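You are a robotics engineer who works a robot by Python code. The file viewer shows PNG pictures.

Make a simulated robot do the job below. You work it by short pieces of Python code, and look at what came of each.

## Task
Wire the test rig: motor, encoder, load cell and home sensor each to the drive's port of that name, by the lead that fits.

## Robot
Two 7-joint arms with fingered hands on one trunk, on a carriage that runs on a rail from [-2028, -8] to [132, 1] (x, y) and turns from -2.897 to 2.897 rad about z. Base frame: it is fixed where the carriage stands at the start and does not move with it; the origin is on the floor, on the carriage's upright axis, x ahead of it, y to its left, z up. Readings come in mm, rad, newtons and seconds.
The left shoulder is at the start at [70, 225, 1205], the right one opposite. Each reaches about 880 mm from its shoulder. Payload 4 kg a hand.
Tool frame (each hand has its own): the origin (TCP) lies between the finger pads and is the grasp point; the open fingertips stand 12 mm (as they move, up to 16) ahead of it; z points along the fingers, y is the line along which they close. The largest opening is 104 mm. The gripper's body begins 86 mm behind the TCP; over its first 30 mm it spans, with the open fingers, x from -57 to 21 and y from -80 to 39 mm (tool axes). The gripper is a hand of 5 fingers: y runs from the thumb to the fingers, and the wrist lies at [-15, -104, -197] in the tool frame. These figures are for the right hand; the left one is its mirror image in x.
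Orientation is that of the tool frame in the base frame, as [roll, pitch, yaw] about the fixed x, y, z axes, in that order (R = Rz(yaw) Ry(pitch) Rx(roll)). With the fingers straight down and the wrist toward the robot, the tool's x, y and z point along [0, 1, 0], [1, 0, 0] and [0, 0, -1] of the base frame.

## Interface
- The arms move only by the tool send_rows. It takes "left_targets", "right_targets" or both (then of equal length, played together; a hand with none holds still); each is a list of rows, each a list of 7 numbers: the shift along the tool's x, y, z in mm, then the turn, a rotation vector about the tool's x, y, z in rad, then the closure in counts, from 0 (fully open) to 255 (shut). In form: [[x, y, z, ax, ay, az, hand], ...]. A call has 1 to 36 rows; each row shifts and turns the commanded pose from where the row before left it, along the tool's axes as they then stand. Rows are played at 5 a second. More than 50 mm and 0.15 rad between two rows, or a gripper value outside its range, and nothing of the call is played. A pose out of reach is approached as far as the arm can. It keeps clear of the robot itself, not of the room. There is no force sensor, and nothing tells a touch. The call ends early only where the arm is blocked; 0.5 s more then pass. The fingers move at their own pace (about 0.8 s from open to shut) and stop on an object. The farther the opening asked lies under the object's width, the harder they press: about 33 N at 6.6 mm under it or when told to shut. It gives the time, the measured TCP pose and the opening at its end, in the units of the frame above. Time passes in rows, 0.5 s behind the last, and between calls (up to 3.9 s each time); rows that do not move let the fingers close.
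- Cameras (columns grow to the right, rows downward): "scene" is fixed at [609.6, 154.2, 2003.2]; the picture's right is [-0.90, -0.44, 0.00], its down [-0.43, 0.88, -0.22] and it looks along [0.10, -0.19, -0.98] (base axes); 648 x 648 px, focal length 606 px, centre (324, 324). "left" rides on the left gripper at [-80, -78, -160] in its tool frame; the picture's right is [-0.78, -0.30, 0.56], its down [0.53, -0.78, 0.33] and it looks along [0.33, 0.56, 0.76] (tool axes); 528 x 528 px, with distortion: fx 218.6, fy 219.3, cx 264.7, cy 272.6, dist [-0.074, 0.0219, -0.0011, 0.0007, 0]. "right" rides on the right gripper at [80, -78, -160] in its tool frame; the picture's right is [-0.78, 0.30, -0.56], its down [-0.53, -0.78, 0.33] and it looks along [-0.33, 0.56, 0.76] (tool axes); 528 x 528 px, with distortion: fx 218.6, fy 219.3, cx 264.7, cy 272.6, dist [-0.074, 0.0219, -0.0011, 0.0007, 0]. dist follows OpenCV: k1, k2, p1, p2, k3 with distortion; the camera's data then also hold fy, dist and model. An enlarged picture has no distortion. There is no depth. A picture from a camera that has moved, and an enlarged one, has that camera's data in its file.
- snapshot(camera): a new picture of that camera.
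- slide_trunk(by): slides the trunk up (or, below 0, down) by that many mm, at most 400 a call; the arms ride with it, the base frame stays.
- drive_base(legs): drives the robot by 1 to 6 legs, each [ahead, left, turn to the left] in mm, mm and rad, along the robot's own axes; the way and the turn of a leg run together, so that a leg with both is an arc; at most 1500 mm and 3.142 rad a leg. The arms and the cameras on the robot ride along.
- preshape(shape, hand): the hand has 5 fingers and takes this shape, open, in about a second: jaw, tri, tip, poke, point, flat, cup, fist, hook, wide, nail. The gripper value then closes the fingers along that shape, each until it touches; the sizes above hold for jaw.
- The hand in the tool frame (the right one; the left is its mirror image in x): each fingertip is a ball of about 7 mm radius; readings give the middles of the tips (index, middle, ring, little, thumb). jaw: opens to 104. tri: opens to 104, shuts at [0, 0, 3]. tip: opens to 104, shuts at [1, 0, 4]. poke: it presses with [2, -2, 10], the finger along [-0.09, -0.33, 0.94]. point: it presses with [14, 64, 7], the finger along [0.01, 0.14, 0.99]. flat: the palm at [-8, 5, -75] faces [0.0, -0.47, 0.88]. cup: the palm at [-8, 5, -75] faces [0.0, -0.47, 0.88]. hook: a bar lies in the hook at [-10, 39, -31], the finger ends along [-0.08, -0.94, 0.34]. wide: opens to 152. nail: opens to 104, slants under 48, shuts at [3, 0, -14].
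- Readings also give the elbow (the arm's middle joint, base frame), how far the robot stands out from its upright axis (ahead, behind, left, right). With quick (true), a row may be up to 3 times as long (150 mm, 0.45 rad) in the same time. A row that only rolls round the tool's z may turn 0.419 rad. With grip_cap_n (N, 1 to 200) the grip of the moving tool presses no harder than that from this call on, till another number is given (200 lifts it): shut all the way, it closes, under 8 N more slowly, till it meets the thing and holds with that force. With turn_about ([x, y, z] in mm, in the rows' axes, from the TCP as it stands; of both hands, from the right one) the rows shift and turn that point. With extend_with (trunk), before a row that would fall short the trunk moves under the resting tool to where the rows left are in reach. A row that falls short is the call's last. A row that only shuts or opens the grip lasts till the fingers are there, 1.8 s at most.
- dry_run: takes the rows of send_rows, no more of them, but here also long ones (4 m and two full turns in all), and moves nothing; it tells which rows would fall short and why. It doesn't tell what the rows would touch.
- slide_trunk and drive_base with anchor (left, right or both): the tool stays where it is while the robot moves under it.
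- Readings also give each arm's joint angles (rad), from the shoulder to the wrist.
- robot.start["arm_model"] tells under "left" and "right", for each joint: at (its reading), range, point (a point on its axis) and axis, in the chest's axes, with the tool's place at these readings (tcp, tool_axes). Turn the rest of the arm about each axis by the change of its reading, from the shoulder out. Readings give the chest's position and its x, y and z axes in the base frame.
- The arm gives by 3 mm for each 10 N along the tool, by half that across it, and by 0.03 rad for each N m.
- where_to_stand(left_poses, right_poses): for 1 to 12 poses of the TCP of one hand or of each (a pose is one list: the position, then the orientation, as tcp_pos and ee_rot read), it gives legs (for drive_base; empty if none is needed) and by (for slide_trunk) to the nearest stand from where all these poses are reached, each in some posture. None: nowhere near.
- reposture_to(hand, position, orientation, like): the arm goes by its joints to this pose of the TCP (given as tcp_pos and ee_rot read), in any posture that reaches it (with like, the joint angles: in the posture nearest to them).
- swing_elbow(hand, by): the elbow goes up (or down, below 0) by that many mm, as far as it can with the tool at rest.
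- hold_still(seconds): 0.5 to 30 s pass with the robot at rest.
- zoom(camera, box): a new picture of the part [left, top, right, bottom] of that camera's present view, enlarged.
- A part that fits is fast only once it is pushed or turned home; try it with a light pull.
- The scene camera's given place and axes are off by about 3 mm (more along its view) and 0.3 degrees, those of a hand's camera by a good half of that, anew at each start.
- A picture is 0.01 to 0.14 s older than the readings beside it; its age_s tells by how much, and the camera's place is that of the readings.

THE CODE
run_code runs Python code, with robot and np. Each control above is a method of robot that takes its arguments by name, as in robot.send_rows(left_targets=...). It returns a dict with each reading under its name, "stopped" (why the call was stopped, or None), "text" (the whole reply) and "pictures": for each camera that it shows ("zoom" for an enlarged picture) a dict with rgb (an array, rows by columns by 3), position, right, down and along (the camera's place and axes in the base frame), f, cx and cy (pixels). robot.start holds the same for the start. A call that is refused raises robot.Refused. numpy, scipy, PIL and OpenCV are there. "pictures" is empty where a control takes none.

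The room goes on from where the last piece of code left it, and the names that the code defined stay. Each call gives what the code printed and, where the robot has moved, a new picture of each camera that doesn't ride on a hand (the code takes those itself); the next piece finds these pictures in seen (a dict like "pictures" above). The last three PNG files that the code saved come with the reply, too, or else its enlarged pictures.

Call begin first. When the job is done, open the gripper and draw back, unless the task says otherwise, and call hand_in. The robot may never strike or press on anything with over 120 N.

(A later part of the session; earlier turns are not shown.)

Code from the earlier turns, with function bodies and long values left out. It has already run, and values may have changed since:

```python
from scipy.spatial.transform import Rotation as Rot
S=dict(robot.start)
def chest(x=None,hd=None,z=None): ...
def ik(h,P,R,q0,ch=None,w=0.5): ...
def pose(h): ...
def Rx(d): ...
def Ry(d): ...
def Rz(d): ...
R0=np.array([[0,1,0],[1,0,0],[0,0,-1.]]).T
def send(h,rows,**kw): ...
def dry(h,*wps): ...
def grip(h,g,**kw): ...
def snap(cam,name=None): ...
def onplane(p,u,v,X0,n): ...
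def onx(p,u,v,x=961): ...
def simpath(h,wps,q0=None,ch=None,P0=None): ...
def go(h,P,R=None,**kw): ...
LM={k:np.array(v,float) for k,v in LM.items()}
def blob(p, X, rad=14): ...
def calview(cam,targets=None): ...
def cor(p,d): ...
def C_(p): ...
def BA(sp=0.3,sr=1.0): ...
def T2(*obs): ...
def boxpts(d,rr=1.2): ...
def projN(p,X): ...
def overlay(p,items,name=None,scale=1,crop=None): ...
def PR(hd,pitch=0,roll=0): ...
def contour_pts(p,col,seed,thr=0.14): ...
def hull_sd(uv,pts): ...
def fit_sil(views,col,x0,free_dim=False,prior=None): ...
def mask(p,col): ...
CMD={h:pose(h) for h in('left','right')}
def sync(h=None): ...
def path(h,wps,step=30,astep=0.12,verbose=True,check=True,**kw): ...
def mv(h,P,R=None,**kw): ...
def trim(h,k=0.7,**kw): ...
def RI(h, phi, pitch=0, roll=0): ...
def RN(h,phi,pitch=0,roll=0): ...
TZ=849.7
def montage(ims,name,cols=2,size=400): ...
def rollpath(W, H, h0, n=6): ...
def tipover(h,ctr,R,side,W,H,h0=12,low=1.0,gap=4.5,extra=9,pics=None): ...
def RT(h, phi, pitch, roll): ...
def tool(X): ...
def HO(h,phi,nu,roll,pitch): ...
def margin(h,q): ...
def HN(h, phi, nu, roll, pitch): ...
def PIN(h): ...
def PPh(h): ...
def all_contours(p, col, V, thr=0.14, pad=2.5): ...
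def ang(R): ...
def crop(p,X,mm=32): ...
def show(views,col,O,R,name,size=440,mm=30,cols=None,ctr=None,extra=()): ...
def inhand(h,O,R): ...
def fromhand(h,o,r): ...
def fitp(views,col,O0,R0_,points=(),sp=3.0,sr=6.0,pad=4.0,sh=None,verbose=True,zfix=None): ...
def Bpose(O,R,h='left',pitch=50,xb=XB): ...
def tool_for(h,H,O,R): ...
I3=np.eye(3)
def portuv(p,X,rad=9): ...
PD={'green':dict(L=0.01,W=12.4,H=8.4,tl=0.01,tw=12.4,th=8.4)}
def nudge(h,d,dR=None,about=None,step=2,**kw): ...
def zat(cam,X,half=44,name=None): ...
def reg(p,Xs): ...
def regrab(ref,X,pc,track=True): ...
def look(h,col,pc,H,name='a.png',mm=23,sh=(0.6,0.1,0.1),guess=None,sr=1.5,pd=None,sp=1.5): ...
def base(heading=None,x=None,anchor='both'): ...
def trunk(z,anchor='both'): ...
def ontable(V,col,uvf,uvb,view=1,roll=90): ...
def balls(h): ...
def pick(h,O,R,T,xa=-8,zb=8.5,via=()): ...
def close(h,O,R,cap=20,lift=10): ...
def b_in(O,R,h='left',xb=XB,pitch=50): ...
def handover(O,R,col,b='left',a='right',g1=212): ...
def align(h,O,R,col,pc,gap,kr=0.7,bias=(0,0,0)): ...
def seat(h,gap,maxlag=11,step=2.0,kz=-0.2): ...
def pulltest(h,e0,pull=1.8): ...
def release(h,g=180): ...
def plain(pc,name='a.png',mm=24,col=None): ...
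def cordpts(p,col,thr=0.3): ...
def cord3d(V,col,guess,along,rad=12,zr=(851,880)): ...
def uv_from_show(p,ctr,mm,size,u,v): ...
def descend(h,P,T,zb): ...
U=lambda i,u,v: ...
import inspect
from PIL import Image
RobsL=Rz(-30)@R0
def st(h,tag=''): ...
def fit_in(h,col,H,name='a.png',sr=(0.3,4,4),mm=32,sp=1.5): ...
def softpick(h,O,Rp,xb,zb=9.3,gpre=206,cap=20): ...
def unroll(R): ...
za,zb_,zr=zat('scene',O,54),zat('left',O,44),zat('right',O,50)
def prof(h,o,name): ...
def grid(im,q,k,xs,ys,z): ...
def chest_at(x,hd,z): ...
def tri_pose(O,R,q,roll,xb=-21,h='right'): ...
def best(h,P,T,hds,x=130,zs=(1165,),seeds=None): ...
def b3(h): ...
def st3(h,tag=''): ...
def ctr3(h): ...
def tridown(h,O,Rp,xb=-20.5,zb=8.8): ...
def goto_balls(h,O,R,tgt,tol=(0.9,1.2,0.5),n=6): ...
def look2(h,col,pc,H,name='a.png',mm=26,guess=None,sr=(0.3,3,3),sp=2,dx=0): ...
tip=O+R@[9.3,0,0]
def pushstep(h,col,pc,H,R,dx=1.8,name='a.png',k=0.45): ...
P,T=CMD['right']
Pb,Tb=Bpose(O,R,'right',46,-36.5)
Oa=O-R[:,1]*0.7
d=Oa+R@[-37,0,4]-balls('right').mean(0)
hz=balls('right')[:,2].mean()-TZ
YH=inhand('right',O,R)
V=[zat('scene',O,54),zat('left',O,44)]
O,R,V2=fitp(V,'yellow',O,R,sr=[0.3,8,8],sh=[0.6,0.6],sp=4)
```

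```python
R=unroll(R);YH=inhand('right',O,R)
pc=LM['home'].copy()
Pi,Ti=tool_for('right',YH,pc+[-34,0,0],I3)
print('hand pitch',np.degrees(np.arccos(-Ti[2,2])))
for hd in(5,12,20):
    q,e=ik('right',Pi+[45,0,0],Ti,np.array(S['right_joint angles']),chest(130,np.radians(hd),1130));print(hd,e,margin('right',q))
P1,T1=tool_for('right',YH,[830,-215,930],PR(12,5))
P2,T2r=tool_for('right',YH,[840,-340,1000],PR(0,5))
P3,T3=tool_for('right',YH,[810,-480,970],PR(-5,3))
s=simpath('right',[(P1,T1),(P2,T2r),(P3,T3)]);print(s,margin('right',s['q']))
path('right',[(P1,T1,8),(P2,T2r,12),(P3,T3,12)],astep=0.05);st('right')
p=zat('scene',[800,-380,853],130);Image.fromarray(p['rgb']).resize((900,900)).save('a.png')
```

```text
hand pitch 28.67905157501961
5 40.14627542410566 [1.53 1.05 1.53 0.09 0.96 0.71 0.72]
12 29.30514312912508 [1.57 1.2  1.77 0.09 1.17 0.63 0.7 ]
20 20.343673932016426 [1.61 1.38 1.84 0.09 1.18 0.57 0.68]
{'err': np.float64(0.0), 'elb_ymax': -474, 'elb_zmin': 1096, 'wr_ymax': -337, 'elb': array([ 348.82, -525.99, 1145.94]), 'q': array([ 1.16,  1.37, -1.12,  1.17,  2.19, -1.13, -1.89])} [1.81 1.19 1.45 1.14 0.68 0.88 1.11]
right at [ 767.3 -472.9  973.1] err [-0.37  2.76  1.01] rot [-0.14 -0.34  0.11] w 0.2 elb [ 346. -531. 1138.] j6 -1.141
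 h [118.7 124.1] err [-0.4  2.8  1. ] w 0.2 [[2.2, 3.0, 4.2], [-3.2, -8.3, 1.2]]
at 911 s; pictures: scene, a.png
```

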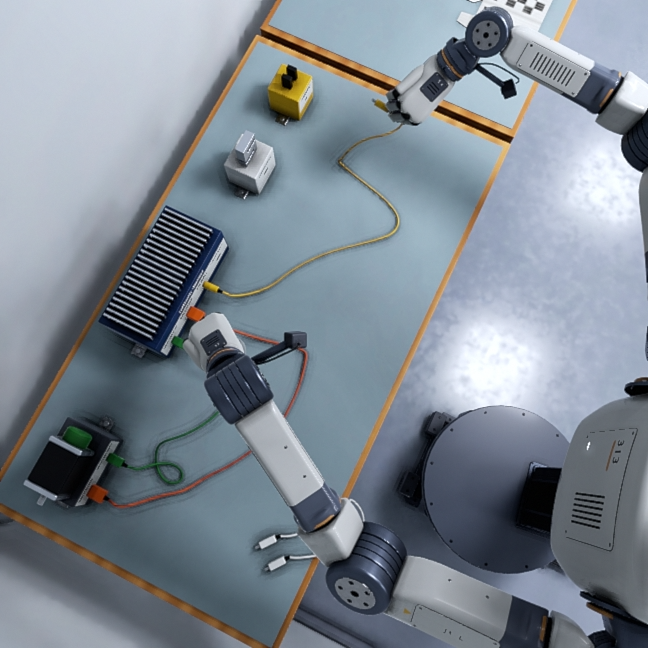

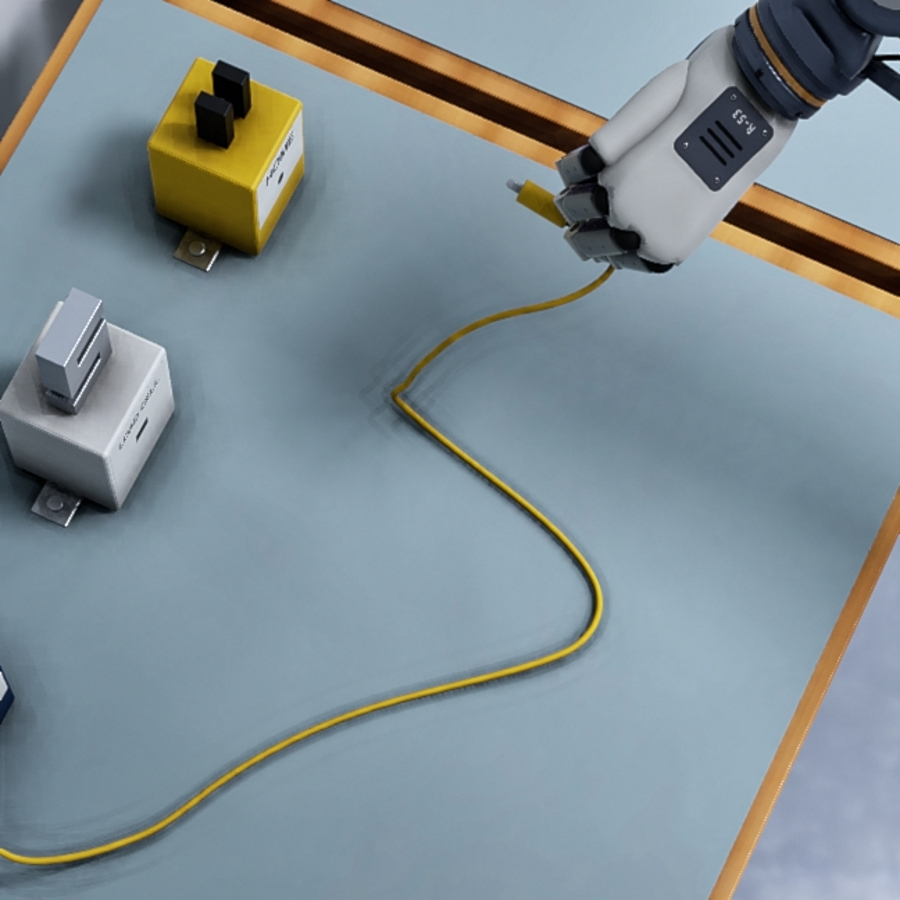

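```python
Tn=HN('right',0,0,0,52)
for hd in(0,5,10):
    q,e=ik('right',pc+[-28,0,0],Tn,np.array(S['right_joint angles']),chest(130,np.radians(hd),1120));print('right',hd,round(e,1),margin('right',q))
def obs_search(h,pc,ch,n=500,zmin=985,seed=0,q0=None):
    rng=np.random.default_rng(seed);s=1 if h=='right' else -1;out=[]
    camp=np.array([80*s,-78,-160.]);al=np.array([-0.33*s,0.56,0.76]);wr=np.array([-15*s,-104,-197.])
    sh=ch[0]+ch[1]@[70,-225*s,0]
    for i in range(60000):
        T=Rz(s*rng.uniform(0,70))@Ry(-rng.uniform(-10,50))@Rx(s*rng.uniform(-10,50))@R0
        P=np.array([rng.uniform(650,930),pc[1]-s*rng.uniform(120,420),rng.uniform(zmin,1080)])
        if np.linalg.norm(P+T@wr-sh)>655: continue
        c=P+T@camp;d=pc-c;D=np.linalg.norm(d);d/=D
        if d@(T@al)<np.cos(np.radians(40)): continue
        u=T.T@d
        # keep the line of sight off the own hand
        if any(np.linalg.norm(np.cross(np.array(k)-camp,u))<r for k,r in(([0,0,0],45),([0,35,-30],40),([0,-40,-60],45),([0,20,-80],55))): continue
        out.append((D*(1+1.2*abs(d[0])**2+0.8*d[2]**2),P,T,c,d))
    out.sort(key=lambda a:a[0]);res=[]
    for sc,P,T,c,d in out[:12]:
        q,e=ik(h,P,T,np.array(S[h+'_joint angles'] if q0 is None else q0),ch);m=margin(h,q)
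        print(round(sc),P.round(),'cam',c.round(),'dir',d.round(2),'e',round(e,1),m,'z',T[:,2].round(2))
        if e<0.5 and m.min()>0.12: res.append((P,T))
    return res
res=obs_search('left',pc,chest(130,np.radians(8),1120))
```

```text
right 0 19.0 [1.6  0.98 1.54 0.09 0.67 0.85 0.35]
right 5 10.1 [1.62 1.09 1.62 0.09 0.72 0.79 0.34]
right 10 2.6 [1.65 1.21 1.69 0.09 0.75 0.74 0.33]
628 [ 908. -202.  991.] cam [ 741. -167. 1087.] dir [ 0.51 -0.72 -0.46] e 0.1 [1.59 0.02 1.2  0.47 2.58 1.76 1.52] z [ 0.46 -0.6  -0.65]
639 [ 916. -167. 1008.] cam [ 737. -122. 1071.] dir [ 0.49 -0.78 -0.4 ] e 0.0 [1.72 0.04 1.8  0.53 1.9  1.71 2.77] z [ 0.53 -0.5  -0.69]
641 [ 893. -214.  993.] cam [ 716. -153. 1051.] dir [ 0.56 -0.74 -0.37] e 0.3 [1.79 0.02 1.59 0.53 2.85 1.98 1.82] z [ 0.5  -0.69 -0.53]
642 [ 902. -178.  998.] cam [ 729. -103. 1049.] dir [ 0.49 -0.8  -0.34] e 0.0 [1.72 0.02 1.9  0.43 1.28 1.6  1.96] z [ 0.48 -0.56 -0.67]
642 [ 890. -212.  985.] cam [ 710. -210. 1062.] dir [ 0.62 -0.66 -0.43] e 1.9 [1.51 0.02 1.   0.6  2.58 1.56 1.68] z [ 0.56 -0.33 -0.76]
646 [ 918. -167. 1020.] cam [ 749.  -91. 1082.] dir [ 0.44 -0.8  -0.4 ] e 0.0 [1.74 0.02 1.95 0.41 1.01 1.74 2.1 ] z [ 0.42 -0.75 -0.51]
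647 [ 905. -181.  995.] cam [ 756. -127. 1109.] dir [ 0.44 -0.76 -0.48] e 0.0 [1.64 0.02 1.68 0.42 1.81 1.62 2.75] z [ 0.29 -0.64 -0.71]
647 [ 899. -212. 1012.] cam [ 720. -157. 1068.] dir [ 0.55 -0.73 -0.41] e 0.0 [1.72 0.02 1.55 0.52 2.43 1.94 2.29] z [ 0.52 -0.63 -0.57]
649 [ 917. -193. 1032.] cam [ 742. -139. 1097.] dir [ 0.48 -0.75 -0.46] e 0.1 [1.56 0.02 1.38 0.38 1.18 1.9  2.7 ] z [ 0.49 -0.6  -0.63]
650 [ 913. -165. 1006.] cam [ 746. -116. 1095.] dir [ 0.46 -0.77 -0.44] e 0.0 [1.77 0.03 1.93 0.57 2.1  1.65 2.88] z [ 0.43 -0.62 -0.66]
651 [ 903. -207. 1010.] cam [ 738. -157. 1102.] dir [ 0.5  -0.72 -0.48] e 0.0 [1.67 0.02 1.49 0.51 2.48 1.78 1.88] z [ 0.43 -0.67 -0.6 ]
652 [ 889. -200.  988.] cam [ 731. -191. 1103.] dir [ 0.54 -0.67 -0.51] e 0.2 [1.47 0.02 1.05 0.53 2.08 1.54 1.96] z [ 0.39 -0.41 -0.82]
at 911 s; pictures: none, as the robot has not moved
```

```python
src=inspect.getsource(obs_search).replace("seed=0,q0=None","seed=0,q0=None,rmax=655,amax=90").replace("if np.linalg.norm(P+T@wr-sh)>655: continue","w=ch[1].T@(P+T@wr-sh)\n        if np.linalg.norm(w)>rmax or np.degrees(np.arctan2(s*w[1],w[0]))>amax: continue")
exec(src)
chT=chest(130,np.radians(12),1130)
res=obs_search('left',pc,chT,rmax=630,amax=38,zmin=990)
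for roll in(0,-8):
    q,e=ik('right',pc+[-30,0,0],HN('right',0,0,roll,56),np.array(S['right_joint angles']),chT);print('right',roll,round(e,1),margin('right',q))
```

```text
688 [901. -86. 993.] cam [ 721.  -29. 1042.] dir [ 0.45 -0.85 -0.29] e 0.0 [1.88 0.13 1.95 0.72 1.63 1.56 2.21] z [ 0.54 -0.5  -0.67]
695 [ 878. -144.  996.] cam [ 701.  -79. 1049.] dir [ 0.52 -0.79 -0.32] e 0.0 [1.91 0.07 1.86 0.75 1.67 1.67 2.45] z [ 0.5  -0.59 -0.63]
697 [ 875. -164. 1000.] cam [ 697. -114. 1062.] dir [ 0.55 -0.76 -0.36] e 0.0 [1.9  0.02 1.83 0.77 2.15 1.67 2.95] z [ 0.51 -0.54 -0.66]
703 [ 863. -172.  997.] cam [ 685. -104. 1039.] dir [ 0.56 -0.77 -0.31] e 0.0 [1.87 0.04 1.79 0.75 1.73 1.63 2.33] z [ 0.55 -0.5  -0.67]
703 [ 876. -145.  995.] cam [ 704. -101. 1078.] dir [ 0.52 -0.76 -0.38] e 0.0 [2.   0.02 1.93 0.86 2.46 1.62 2.61] z [ 0.48 -0.63 -0.61]
704 [ 878. -154. 1008.] cam [ 700. -122. 1081.] dir [ 0.54 -0.74 -0.4 ] e 0.0 [1.74 0.02 1.74 0.71 2.19 1.45 2.89] z [ 0.52 -0.31 -0.8 ]
705 [ 867. -159.  992.] cam [ 692. -103. 1057.] dir [ 0.55 -0.76 -0.34] e 0.0 [1.87 0.06 1.78 0.78 1.98 1.6  2.76] z [ 0.49 -0.51 -0.71]
705 [ 871. -168. 1002.] cam [ 700. -120. 1082.] dir [ 0.54 -0.74 -0.4 ] e 0.0 [1.9  0.02 1.82 0.78 2.32 1.63 2.7 ] z [ 0.46 -0.6  -0.66]
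709 [ 874. -177. 1020.] cam [ 701. -113. 1084.] dir [ 0.53 -0.75 -0.4 ] e 0.0 [1.88 0.02 1.8  0.73 1.97 1.76 2.99] z [ 0.46 -0.68 -0.57]
710 [ 876. -118.  992.] cam [ 735.  -41. 1102.] dir [ 0.42 -0.82 -0.4 ] e 0.0 [1.88 0.09 1.97 0.73 1.83 1.45 2.98] z [ 0.24 -0.74 -0.64]
711 [ 865. -168. 1001.] cam [ 683. -119. 1054.] dir [ 0.57 -0.74 -0.34] e 0.0 [1.89 0.05 1.77 0.82 2.17 1.62 2.87] z [ 0.55 -0.46 -0.69]
711 [ 863. -170.  997.] cam [ 704. -102. 1088.] dir [ 0.51 -0.76 -0.4 ] e 0.0 [1.95 0.02 1.88 0.79 2.14 1.63 2.71] z [ 0.36 -0.73 -0.58]
right 0 0.0 [1.83 1.36 1.69 0.35 0.58 0.84 0.33]
right -8 0.0 [1.87 1.43 1.65 0.55 0.66 0.97 0.4 ]
at 911 s; pictures: none, as the robot has not moved
```

```python
Pobs,Tob=res[0]
Tn=HN('right',0,0,-5,56)
P,T=CMD['right']
path('right',[([790,-474,925],Tn,10)],astep=0.05)
base(12,x=130);trunk(1130)
path('left',[([860,0,1030],Tob),(Pobs,Tob)])
P,T=pose('right');O,R=fromhand('right',*YH);print('plug',O,ang(R))
tip=O+R@[9.3,0,0]
d=pc+[-30,0,0]-tip
Pn=CMD['right'][0]+d;print('tcp goal',Pn,'cam z',(Pn+Tn@[80,-78,-160])[2]-TZ)
path('right',[(Pn+[-30,0,8],Tn,10),(Pn,Tn,6)]);trim('right')
O,R=fromhand('right',*YH)
za,zb_=zat('scene',O,54),zat('left',O,44)
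show([za,zb_],'yellow',O,R,'a.png',size=750,mm=50,ctr=pc+[-35,0,-5],extra=[(pc,I3,PD['yellow'])]);st('right')
```

```text
right at [ 790.1 -472.   925.8] err [0.1 2.  0.8] rot [-0.09 -0.14 -0.27] w 0.2 elb [ 322. -537. 1129.] j6 -0.742
base [130.5, 5.1, 0.208] chest [129.6, -0.1, 1165.4] elbows [482.8, 261.1, 1086.0] [336.1, -537.0, 1159.4] tcp [829.6, 59.2, 1009.1] [788.5, -474.3, 924.7]
chest [129.1, 1.0, 1131.3] elbows [484.3, 256.8, 1070.9] [326.0, -536.0, 1136.4]
Traceback (most recent call last):
  File "code198", line 7, in <module>
    path('left',[([860,0,1030],Tob),(Pobs,Tob)])
    ~~~~^^^^^^^^^^^^^^^^^^^^^^^^^^^^^^^^^^^^^^^^
  File "code21", line 13, in path
    if s['err']>3 or s['elb_ymax']>505 or s['wr_ymax']>510 or s['elb_zmin']<960: raise Exception('unsafe/unreachable %s'%s)
                                                                                 ^^^^^^^^^^^^^^^^^^^^^^^^^^^^^^^^^^^^^^^^^^
Exception: unsafe/unreachable {'err': np.float64(0.0), 'elb_ymax': 281, 'elb_zmin': 956, 'wr_ymax': 158, 'elb': array([460.43, 191.81, 994.91]), 'q': array([ 1.08, -0.29, -0.59,  0.75,  1.22, -0.46, -0.81])}
at 917 s; pictures: scene
```

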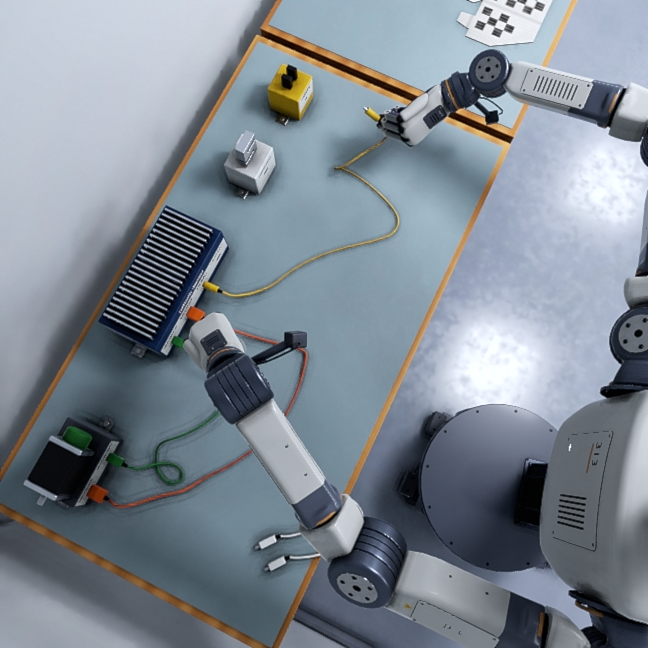

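```python
path('left',[([885,-20,1030],RobsL),(Pobs+[0,0,15],Tob),(Pobs,Tob)])
P,T=pose('right');O,R=fromhand('right',*YH);print('plug',O,ang(R))
tip=O+R@[9.3,0,0]
d=pc+[-30,0,0]-tip
Pn=CMD['right'][0]+d;print('tcp goal',Pn,'cam z',(Pn+Tn@[80,-78,-160])[2]-TZ)
path('right',[(Pn+[-30,0,14],Tn,10),(Pn+[0,0,6],Tn,6)]);trim('right')
O,R=fromhand('right',*YH)
za,zb_=zat('scene',O,54),zat('left',O,44)
show([za,zb_],'yellow',O,R,'a.png',size=750,mm=50,ctr=pc+[-35,0,-5],extra=[(pc,I3,PD['yellow'])]);st('right')
```

```text
Traceback (most recent call last):
  File "code199", line 2, in <module>
    path('left',[([885,-20,1030],RobsL),(Pobs+[0,0,15],Tob),(Pobs,Tob)])
    ~~~~^^^^^^^^^^^^^^^^^^^^^^^^^^^^^^^^^^^^^^^^^^^^^^^^^^^^^^^^^^^^^^^^
  File "code21", line 13, in path
    if s['err']>3 or s['elb_ymax']>505 or s['wr_ymax']>510 or s['elb_zmin']<960: raise Exception('unsafe/unreachable %s'%s)
                                                                                 ^^^^^^^^^^^^^^^^^^^^^^^^^^^^^^^^^^^^^^^^^^
Exception: unsafe/unreachable {'err': np.float64(16.7), 'elb_ymax': 254, 'elb_zmin': 1036, 'wr_ymax': 84, 'elb': array([ 478.38,  236.83, 1035.88]), 'q': array([ 1.26, -0.14, -1.14,  0.75,  1.76, -0.22, -0.75])}
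at 917 s; pictures: none, as the robot has not moved
```

```python
print(simpath('left',[(Pobs+[0,0,12],Tob),(Pobs,Tob)]))
path('left',[(Pobs+[0,0,12],Tob),(Pobs,Tob)])
P,T=pose('right');O,R=fromhand('right',*YH);print('plug',O,ang(R))
tip=O+R@[9.3,0,0]
d=pc+[-30,0,0]-tip
Pn=CMD['right'][0]+d;print('tcp goal',Pn,'cam z',(Pn+Tn@[80,-78,-160])[2]-TZ)
path('right',[(Pn+[-30,0,14],Tn,10),(Pn+[0,0,6],Tn,6)]);trim('right')
O,R=fromhand('right',*YH)
za,zb_=zat('scene',O,54),zat('left',O,44)
show([za,zb_],'yellow',O,R,'a.png',size=750,mm=50,ctr=pc+[-35,0,-5],extra=[(pc,I3,PD['yellow'])]);st('right')
```

```text
{'err': np.float64(0.0), 'elb_ymax': 254, 'elb_zmin': 994, 'wr_ymax': 115, 'elb': array([459.92, 190.26, 994.25]), 'q': array([ 1.08, -0.29, -0.57,  0.75,  1.21, -0.47, -0.81])}
left at [904.3 -84.5 991.8] err [ 3.28  1.92 -0.77] rot [-0.06 -0.03  0.14] w 36.9 elb [ 476.  232. 1026.] j6 -0.255
plug [ 829.16 -472.32  940.14] [ 3.86 27.38 -6.07]
tcp goal [ 879.15 -476.41  870.62] cam z 50.775151707713235
right at [ 878.  -475.1  876. ] err [-1.15  1.31 -0.62] rot [-0.2  -0.27  0.17] w 0.2 elb [ 416. -488. 1052.] j6 -0.93
right at [ 880.1 -477.5  876.9] err [ 0.95 -1.09  0.28] rot [ 0.3   0.14 -0.34] w 0.2 elb [ 419. -487. 1055.] j6 -0.93
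 h [22.8 29.8] err [ 1.  -1.1  0.3] w 0.2 [[2.2, 3.0, 4.2], [-3.2, -8.3, 1.2]]
at 923 s; pictures: scene, a.png
```

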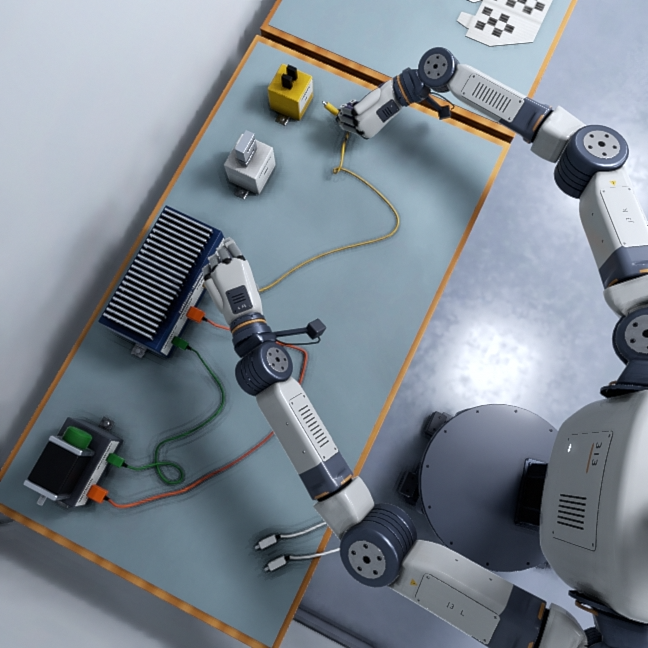

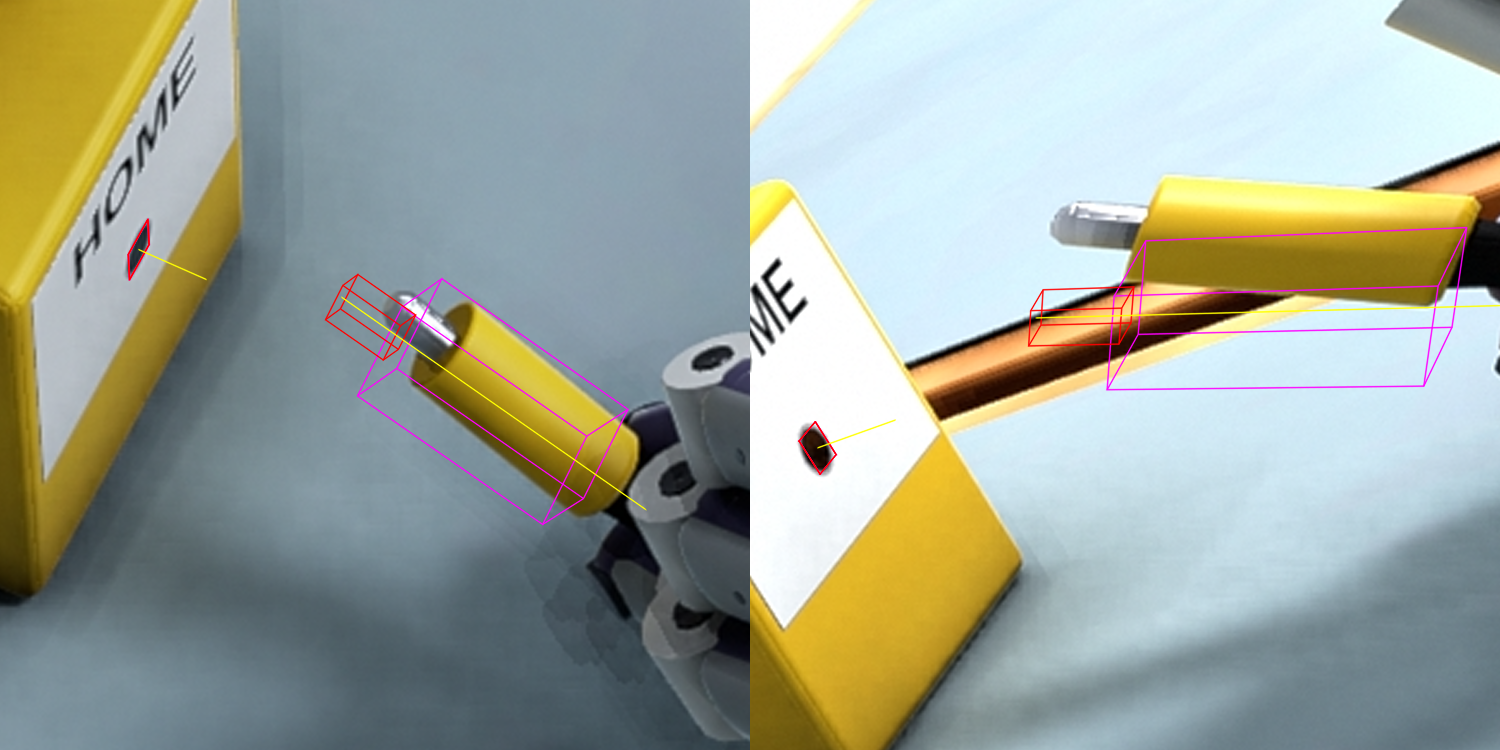

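```python
c=pc+[-35,0,-5]
REF=[reg(za,[pc]),reg(zb_,[pc])]
def tri2(a,b,c,mm,size): 
    r=T2((REF[0],*uv_from_show(za,c,mm,size,*a)),(REF[1],*uv_from_show(zb_,c,mm,size,*b)));return np.array(r[0] if isinstance(r,tuple) else r)
A=tri2((398,301),(1053-750,225),c,50,750);B=tri2((612,478),(1457-750,250),c,50,750);print(A,B,np.linalg.norm(A-B))
u=(A-B)/np.linalg.norm(A-B);R=PR(np.degrees(np.arctan2(u[1],u[0])),np.degrees(np.arcsin(u[2])));O=B+u*30.2
O,R=look2('right','yellow',pc,None,'a.png',guess=(O,R),mm=36,dx=-10)
print((R.T@(balls('right')-O).T).T)
p=zat('right',pose('right')[0],60);Image.fromarray(p['rgb']).resize((800,800)).save('b.png')
```

```text
reg scene [-0.03 -0.09] mm; area mm2 9.1
 reg left [-0.31  0.25] mm; area mm2 19.6
[ 917.9  -470.87  909.48] [ 886.96 -472.99  886.99] 38.31108668694522
 drift px [-0.09  0.1 ] score 0.995
plug [ 911.35 -471.26  903.84] hd,pitch,roll [ 5.14 34.89 -0.72] d [-0.    0.05 -0.87 -0.02  1.05  1.  ] shifts [-0.01  0.    0.   -0.01] sd [0.15 0.26 0.2  0.3  0.54 0.58]
tip-port [-38.19   3.39  18.83] face gap 45.79 balls in plug [-40.1  -6.4  -6. ]
[[-41.89  -0.99  -9.02]
 [-38.24 -11.75  -2.95]]
at 923 s; pictures: a.png, b.png
```

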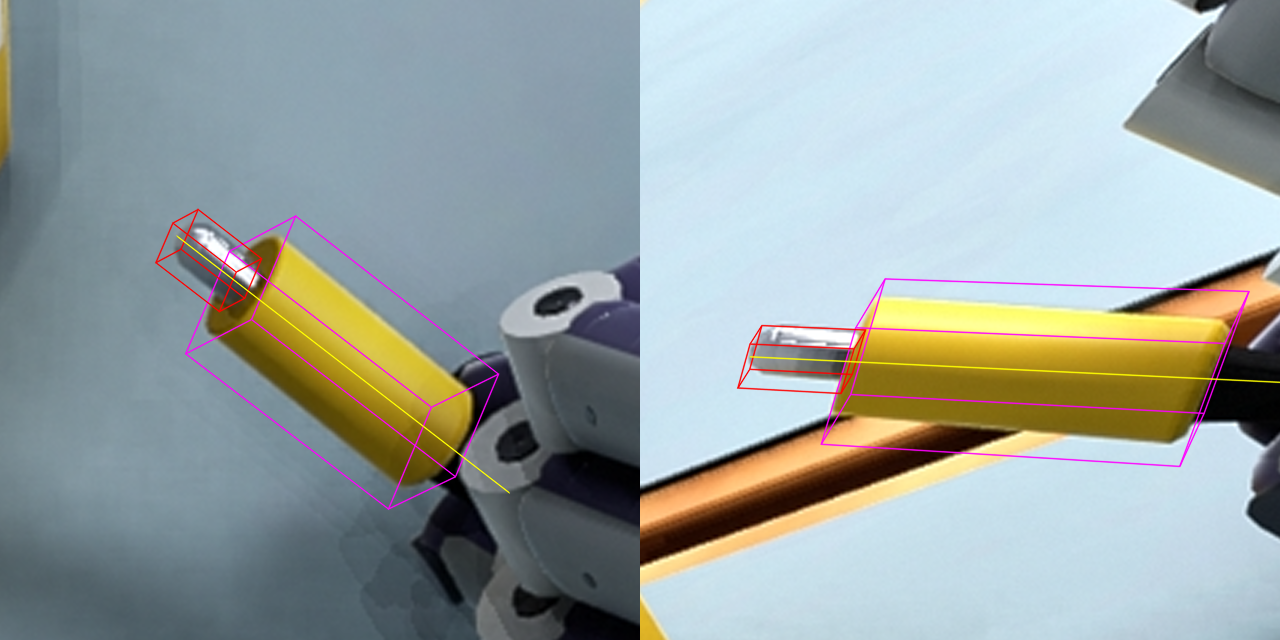

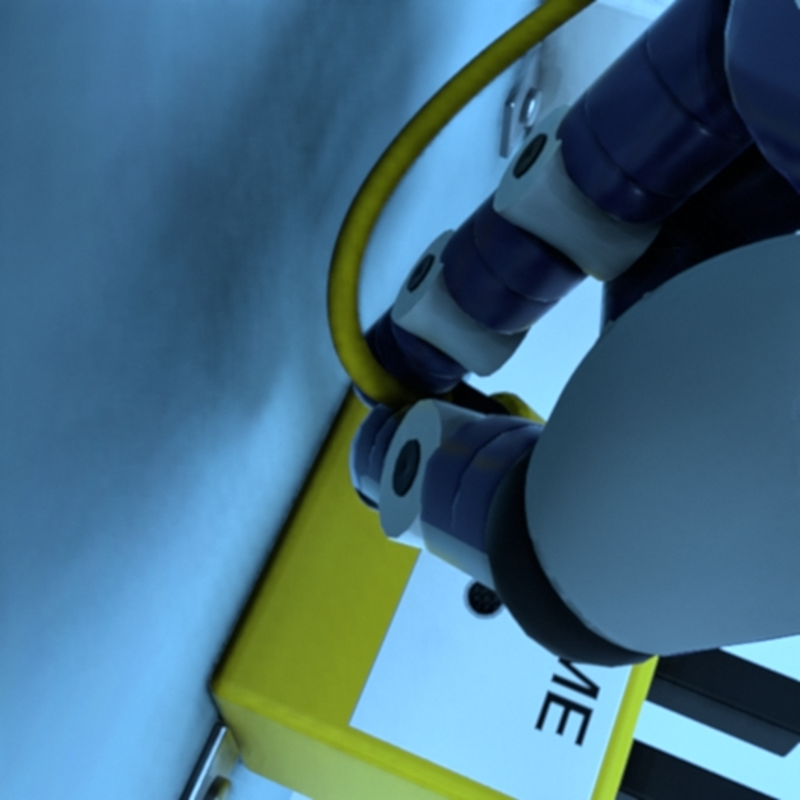

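```python
YH=inhand('right',O,R)
def hand_for_tip(h,H,T,tip):
    return np.array(tip,float)-T@(H[0]+H[1]@[9.3,0,0])
Tn2=HN('right',-4,0,-10,42)
print('plug angles',ang(Tn2@YH[1]))
Pn=hand_for_tip('right',YH,Tn2,pc+[-7,0,0]);print(Pn,'index h',(Pn+Tn2@np.array(S['right_fingertips'][0]))[2]-TZ)
s=simpath('right',[(Pn,Tn2),(Pn+[12,0,0],Tn2)]);print(s,margin('right',s['q']))
```

```text
plug angles [ 1.75 20.68 -4.4 ]
[ 904.15 -479.09  868.96] index h 14.218999921924933
{'err': np.float64(0.0), 'elb_ymax': -429, 'elb_zmin': 1060, 'wr_ymax': -546, 'elb': array([ 493.01, -429.08, 1070.36]), 'q': array([ 1.23,  0.97, -1.07,  0.49,  2.04, -1.1 , -2.34])} [1.74 1.37 1.49 0.45 0.82 0.9  0.66]
at 923 s; pictures: none, as the robot has not moved
```

```python
path('right',[(Pn+[-12,0,4],Tn2,5),(Pn+[0,0,0.5],Tn2,3)],astep=0.04);trim('right')
O,R=look2('right','yellow',pc,YH,'a.png',mm=30,dx=-4,sp=3);YH=inhand('right',O,R);st('right')
```

```text
right at [ 903.5 -479.7  870.1] err [-0.65 -0.61  0.64] rot [0.16 0.33 0.24] w 0.2 elb [ 478. -447. 1070.] j6 -1.077
right at [ 905.5 -479.8  867.9] err [ 1.35 -0.71 -1.56] rot [ 0.13  0.21 -0.31] w 0.2 elb [ 475. -448. 1069.] j6 -1.066
 drift px [ 0.21 -0.86] score 0.97
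plug [ 942.9  -474.63  887.46] hd,pitch,roll [ 1.75 22.06 -4.38] d [ 0.01  0.57  1.6   0.01 -1.6   0.22] shifts [ 0.01  0.   -0.01 -0.  ] sd [0.23 0.3  0.28 0.3  0.91 1.02]
tip-port [-5.63 -0.39  0.62] face gap 14.25 balls in plug [-40.9  -7.1  -5.8]
 h [13.2 20.8] err [ 1.3 -0.7 -1.6] w 0.2 [[2.2, 3.0, 4.2], [-3.2, -8.3, 1.2]]
at 926 s; pictures: scene, a.png
```

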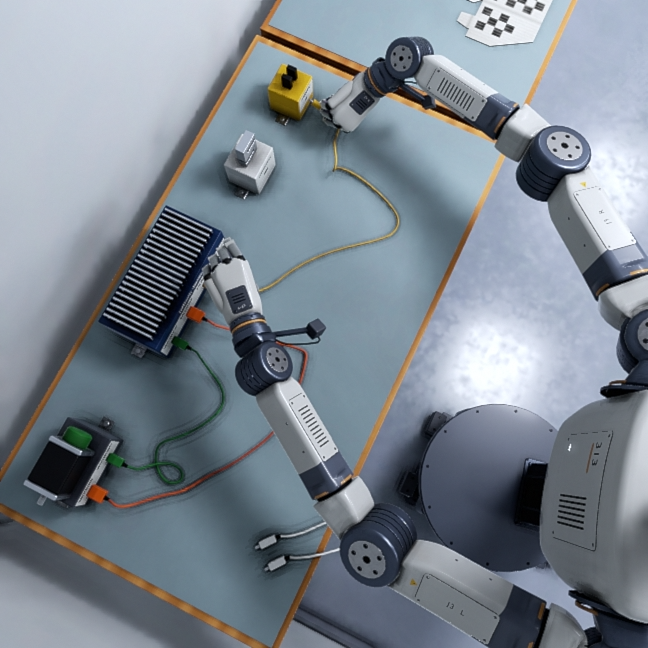

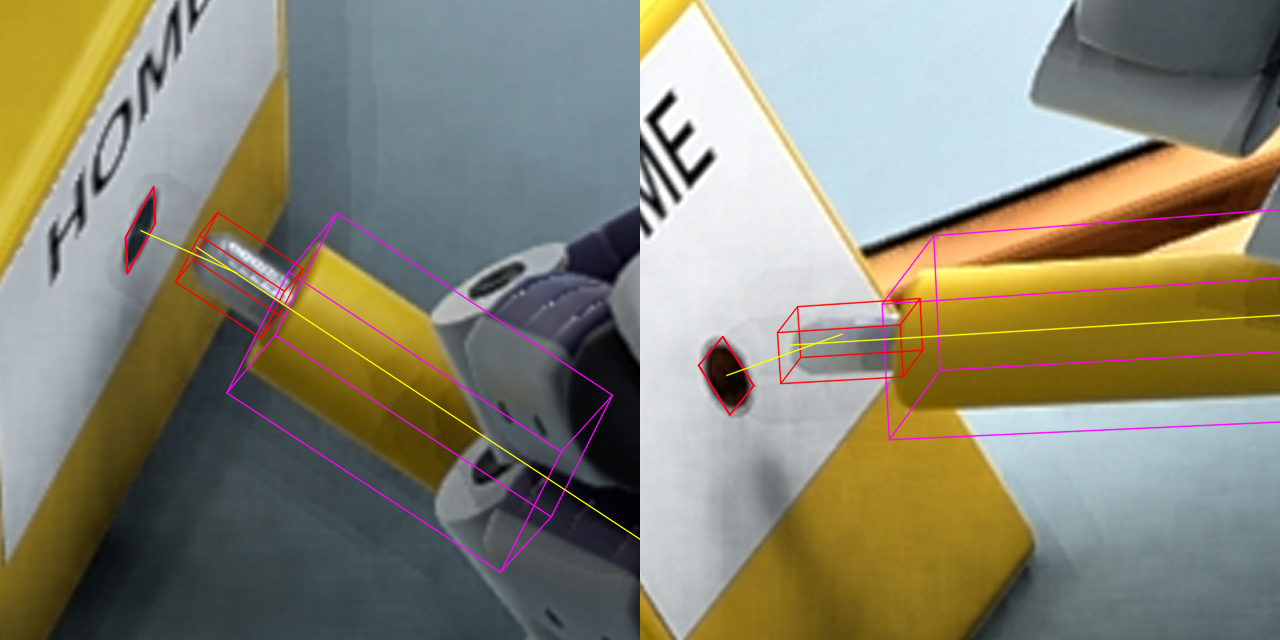

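```python
nudge('right',[4.6,0.4,-1.0],step=1.0,verbose=False)
O,R=look2('right','yellow',pc,YH,'b.png',mm=26,dx=-4);YH=inhand('right',O,R)
e=pc-(O+R@[9.3,0,0])
nudge('right',[e[0]+2.5,0.8*e[1],0.8*e[2]+0.3],step=0.8,verbose=False)
O,R=look2('right','yellow',pc,YH,'a.png',mm=26,dx=-4);YH=inhand('right',O,R);st('right')
```

```text
drift px [ 0.18 -0.24] score 0.977
plug [ 948.68 -473.91  888.23] hd,pitch,roll [ 2.66 22.85 -0.47] d [ 1.11 -1.12  0.03 -0.01 -0.73  0.79] shifts [ 0. -0.  0.  0.] sd [0.28 0.32 0.34 0.3  1.04 1.08]
tip-port [0.1  0.47 1.5 ] face gap 8.46 balls in plug [-42.   -5.4  -4.9]
 drift px [ 0.54 -0.68] score 0.946
plug [ 949.95 -473.95  887.44] hd,pitch,roll [ 2.91 23.53  0.02] d [ 0.55  1.3   0.85 -0.   -0.75  0.28] shifts [-0.  0. -0. -0.] sd [0.31 0.34 0.38 0.3  1.13 1.17]
tip-port [1.33 0.46 0.82] face gap 7.19 balls in plug [-43.   -6.5  -4.9]
 h [12.3 19.9] err [-0.2 -0.2 -0.6] w 0.2 [[2.2, 3.0, 4.2], [-3.2, -8.3, 1.2]]
at 929 s; pictures: scene, b.png, a.png
```

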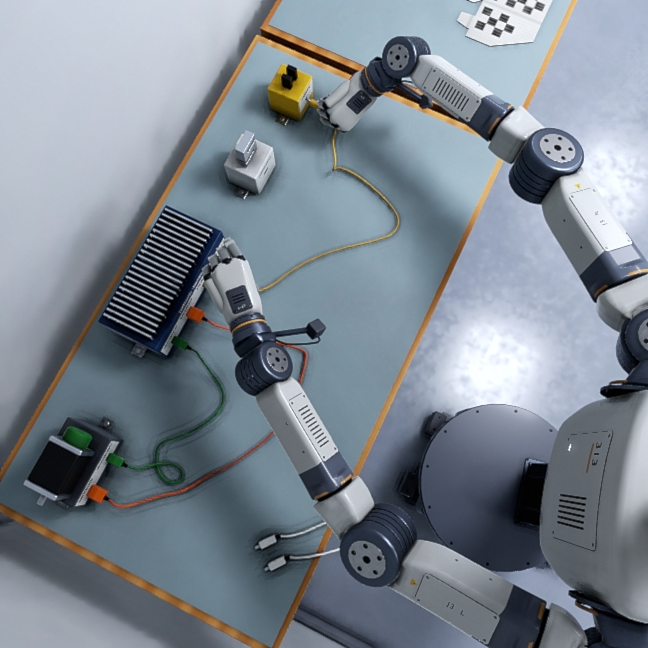

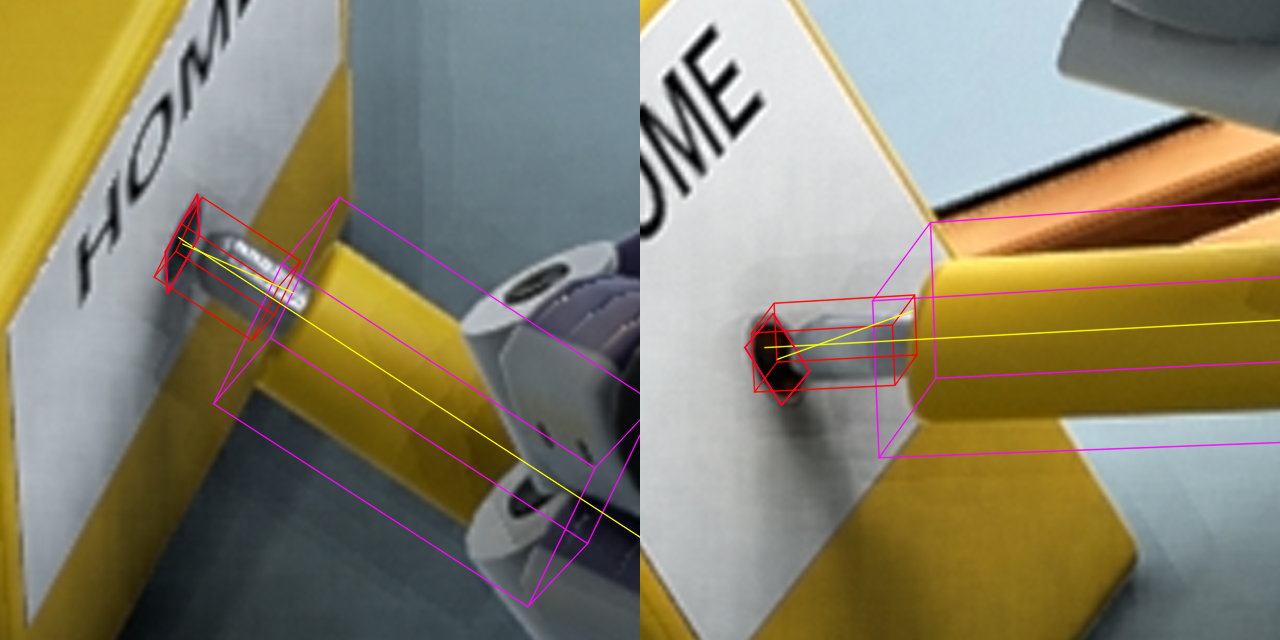

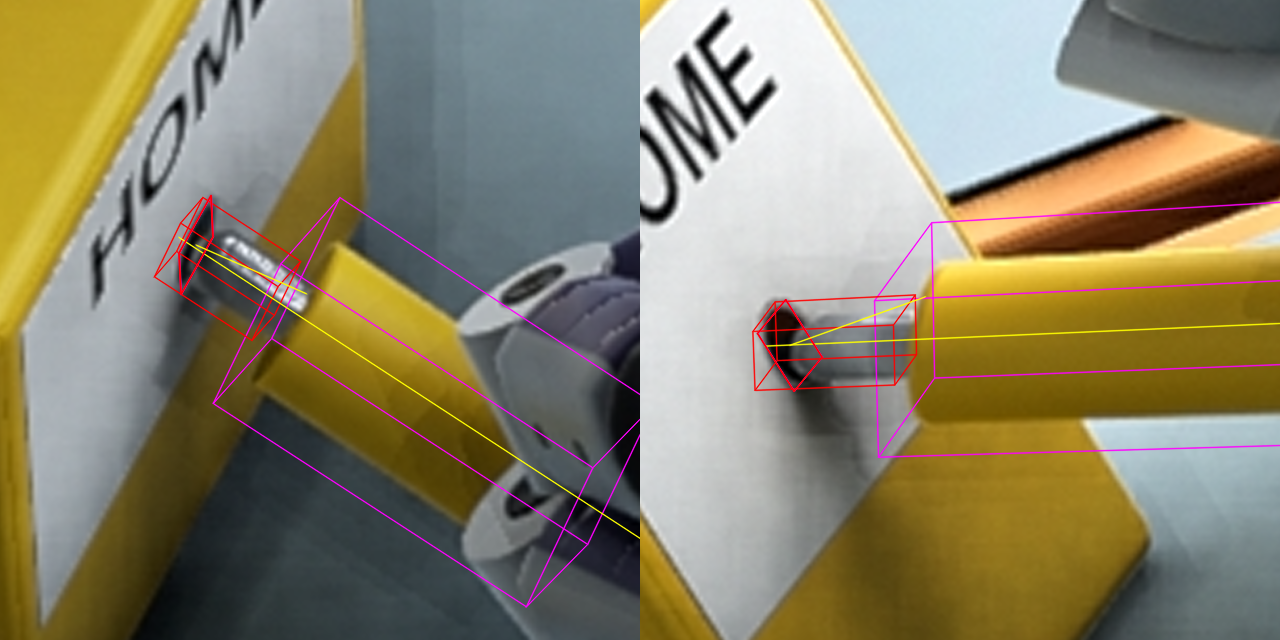

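```python
def eye(pc,name='a.png',mm=30,dx=-18,size=760,dz=-4):
    Vr=[regrab(r,pc+[dx,0,0],pc) for r in REF]
    show(Vr,'yellow',None,None,name,size=size,mm=mm,ctr=pc+[dx,0,dz],extra=[(pc,I3,{'L':0.01,'W':0.01,'H':0.01,'tl':0.01,'tw':0.01,'th':0.01})])
    global EYE;EYE=(Vr,pc+[dx,0,dz],mm,size);return Vr
def eye3(a,b):
    Vr,c,mm,size=EYE
    r=T2((Vr[0],*uv_from_show(Vr[0],c,mm,size,*a)),(Vr[1],*uv_from_show(Vr[1],c,mm,size,b[0]-size,b[1])));return np.array(r[0] if isinstance(r,tuple) else r)
nudge('right',[2.8,0,0.8],step=0.7);st('right');eye(pc);
```

```text
right at [ 913.5 -479.1  867. ] err [-0.45 -0.04 -1.36] rot [ 0.13  0.21 -0.37] w 0.2 elb [ 489. -433. 1071.] j6 -1.096
 h [12.4 18.2] err [-0.4 -0.  -1.4] w 0.2 [[2.7, 1.3, 3.9], [-2.1, -6.7, 2.2]]
 drift px [-0.19  0.31] score 0.973
at 930 s; pictures: scene, a.png
```

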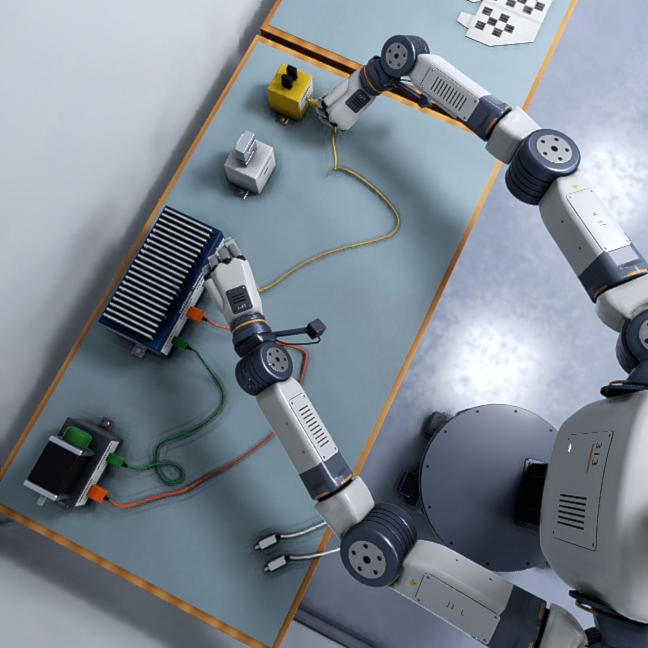

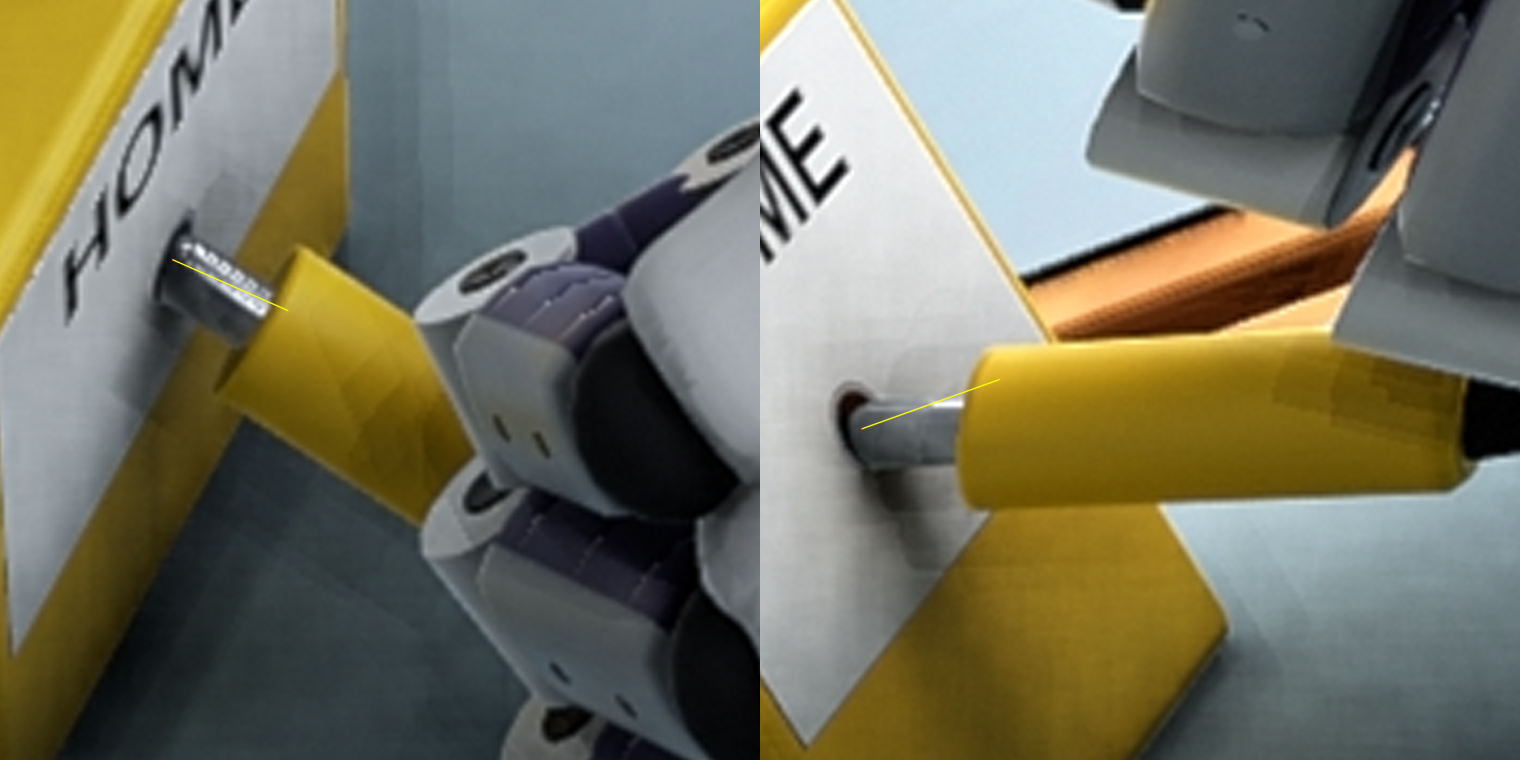

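```python
nudge('right',[1.5,0,0.8],step=0.6,verbose=False)
nudge('right',[-0.5,0,6.5],step=0.9);st('right');eye(pc);
```

```text
right at [ 912.2 -481.2  874.3] err [-2.75 -2.14 -1.36] rot [ 0.11  0.49 -0.37] w 0.2 elb [ 492. -430. 1072.] j6 -1.108
 h [19.7 23.5] err [-2.7 -2.1 -1.4] w 0.2 [[2.0, 1.8, 4.4], [-1.6, -7.5, 4.7]]
 drift px [-1.97  2.84] score 0.983
at 933 s; pictures: scene, a.png
```

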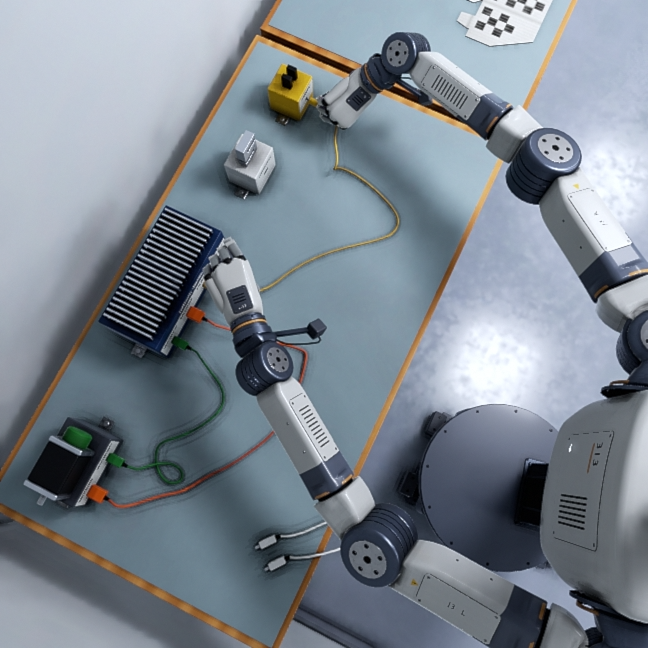

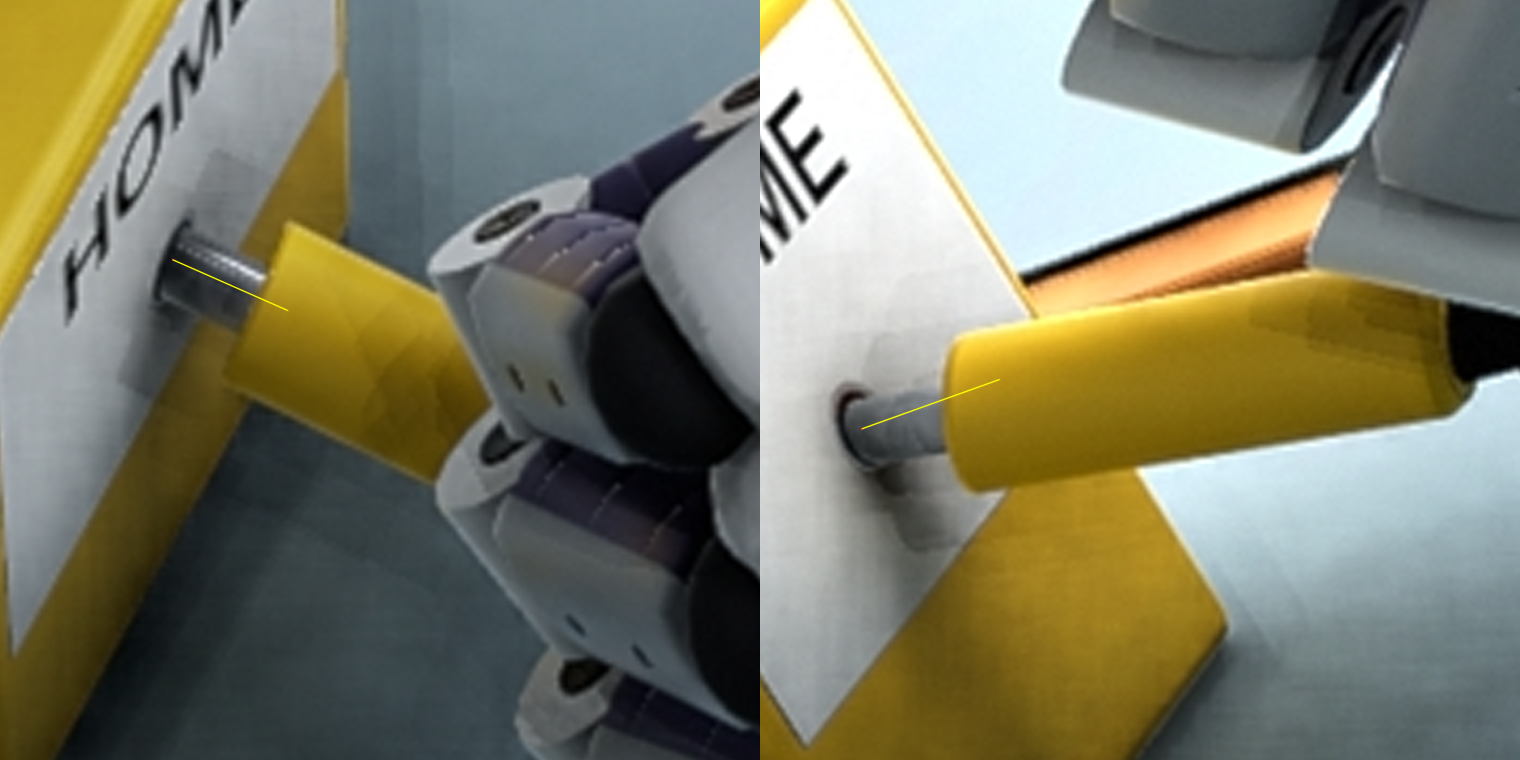

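```python
def swing(h,d,dp):
    b=balls(h).mean(0)+[0,0,4]+(CMD[h][0]-pose(h)[0]);T=CMD[h][1]
    dR=Rot.from_rotvec(-np.radians(dp)*np.array([0,1,0.])).as_matrix()
    nudge(h,d,dR,b,step=0.8,astep=0.02);st(h)
swing('right',[-1.2,0.8,6.0],7);eye(pc);
print('hand pitch',np.degrees(np.arcsin(pose('right')[1][0,2])))
```

```text
right at [ 912.4 -478.3  879. ] err [-1.49 -0.04 -2.35] rot [-0.01  0.47 -0.4 ] w 0.2 elb [ 463. -458. 1063.] j6 -0.955
 h [24.7 28.7] err [-1.5 -0.  -2.4] w 0.2 [[2.0, 1.8, 4.4], [-1.6, -7.5, 4.7]]
 drift px [-1.76  2.09] score 0.965
hand pitch 47.41359024563089
at 935 s; pictures: scene, a.png
```

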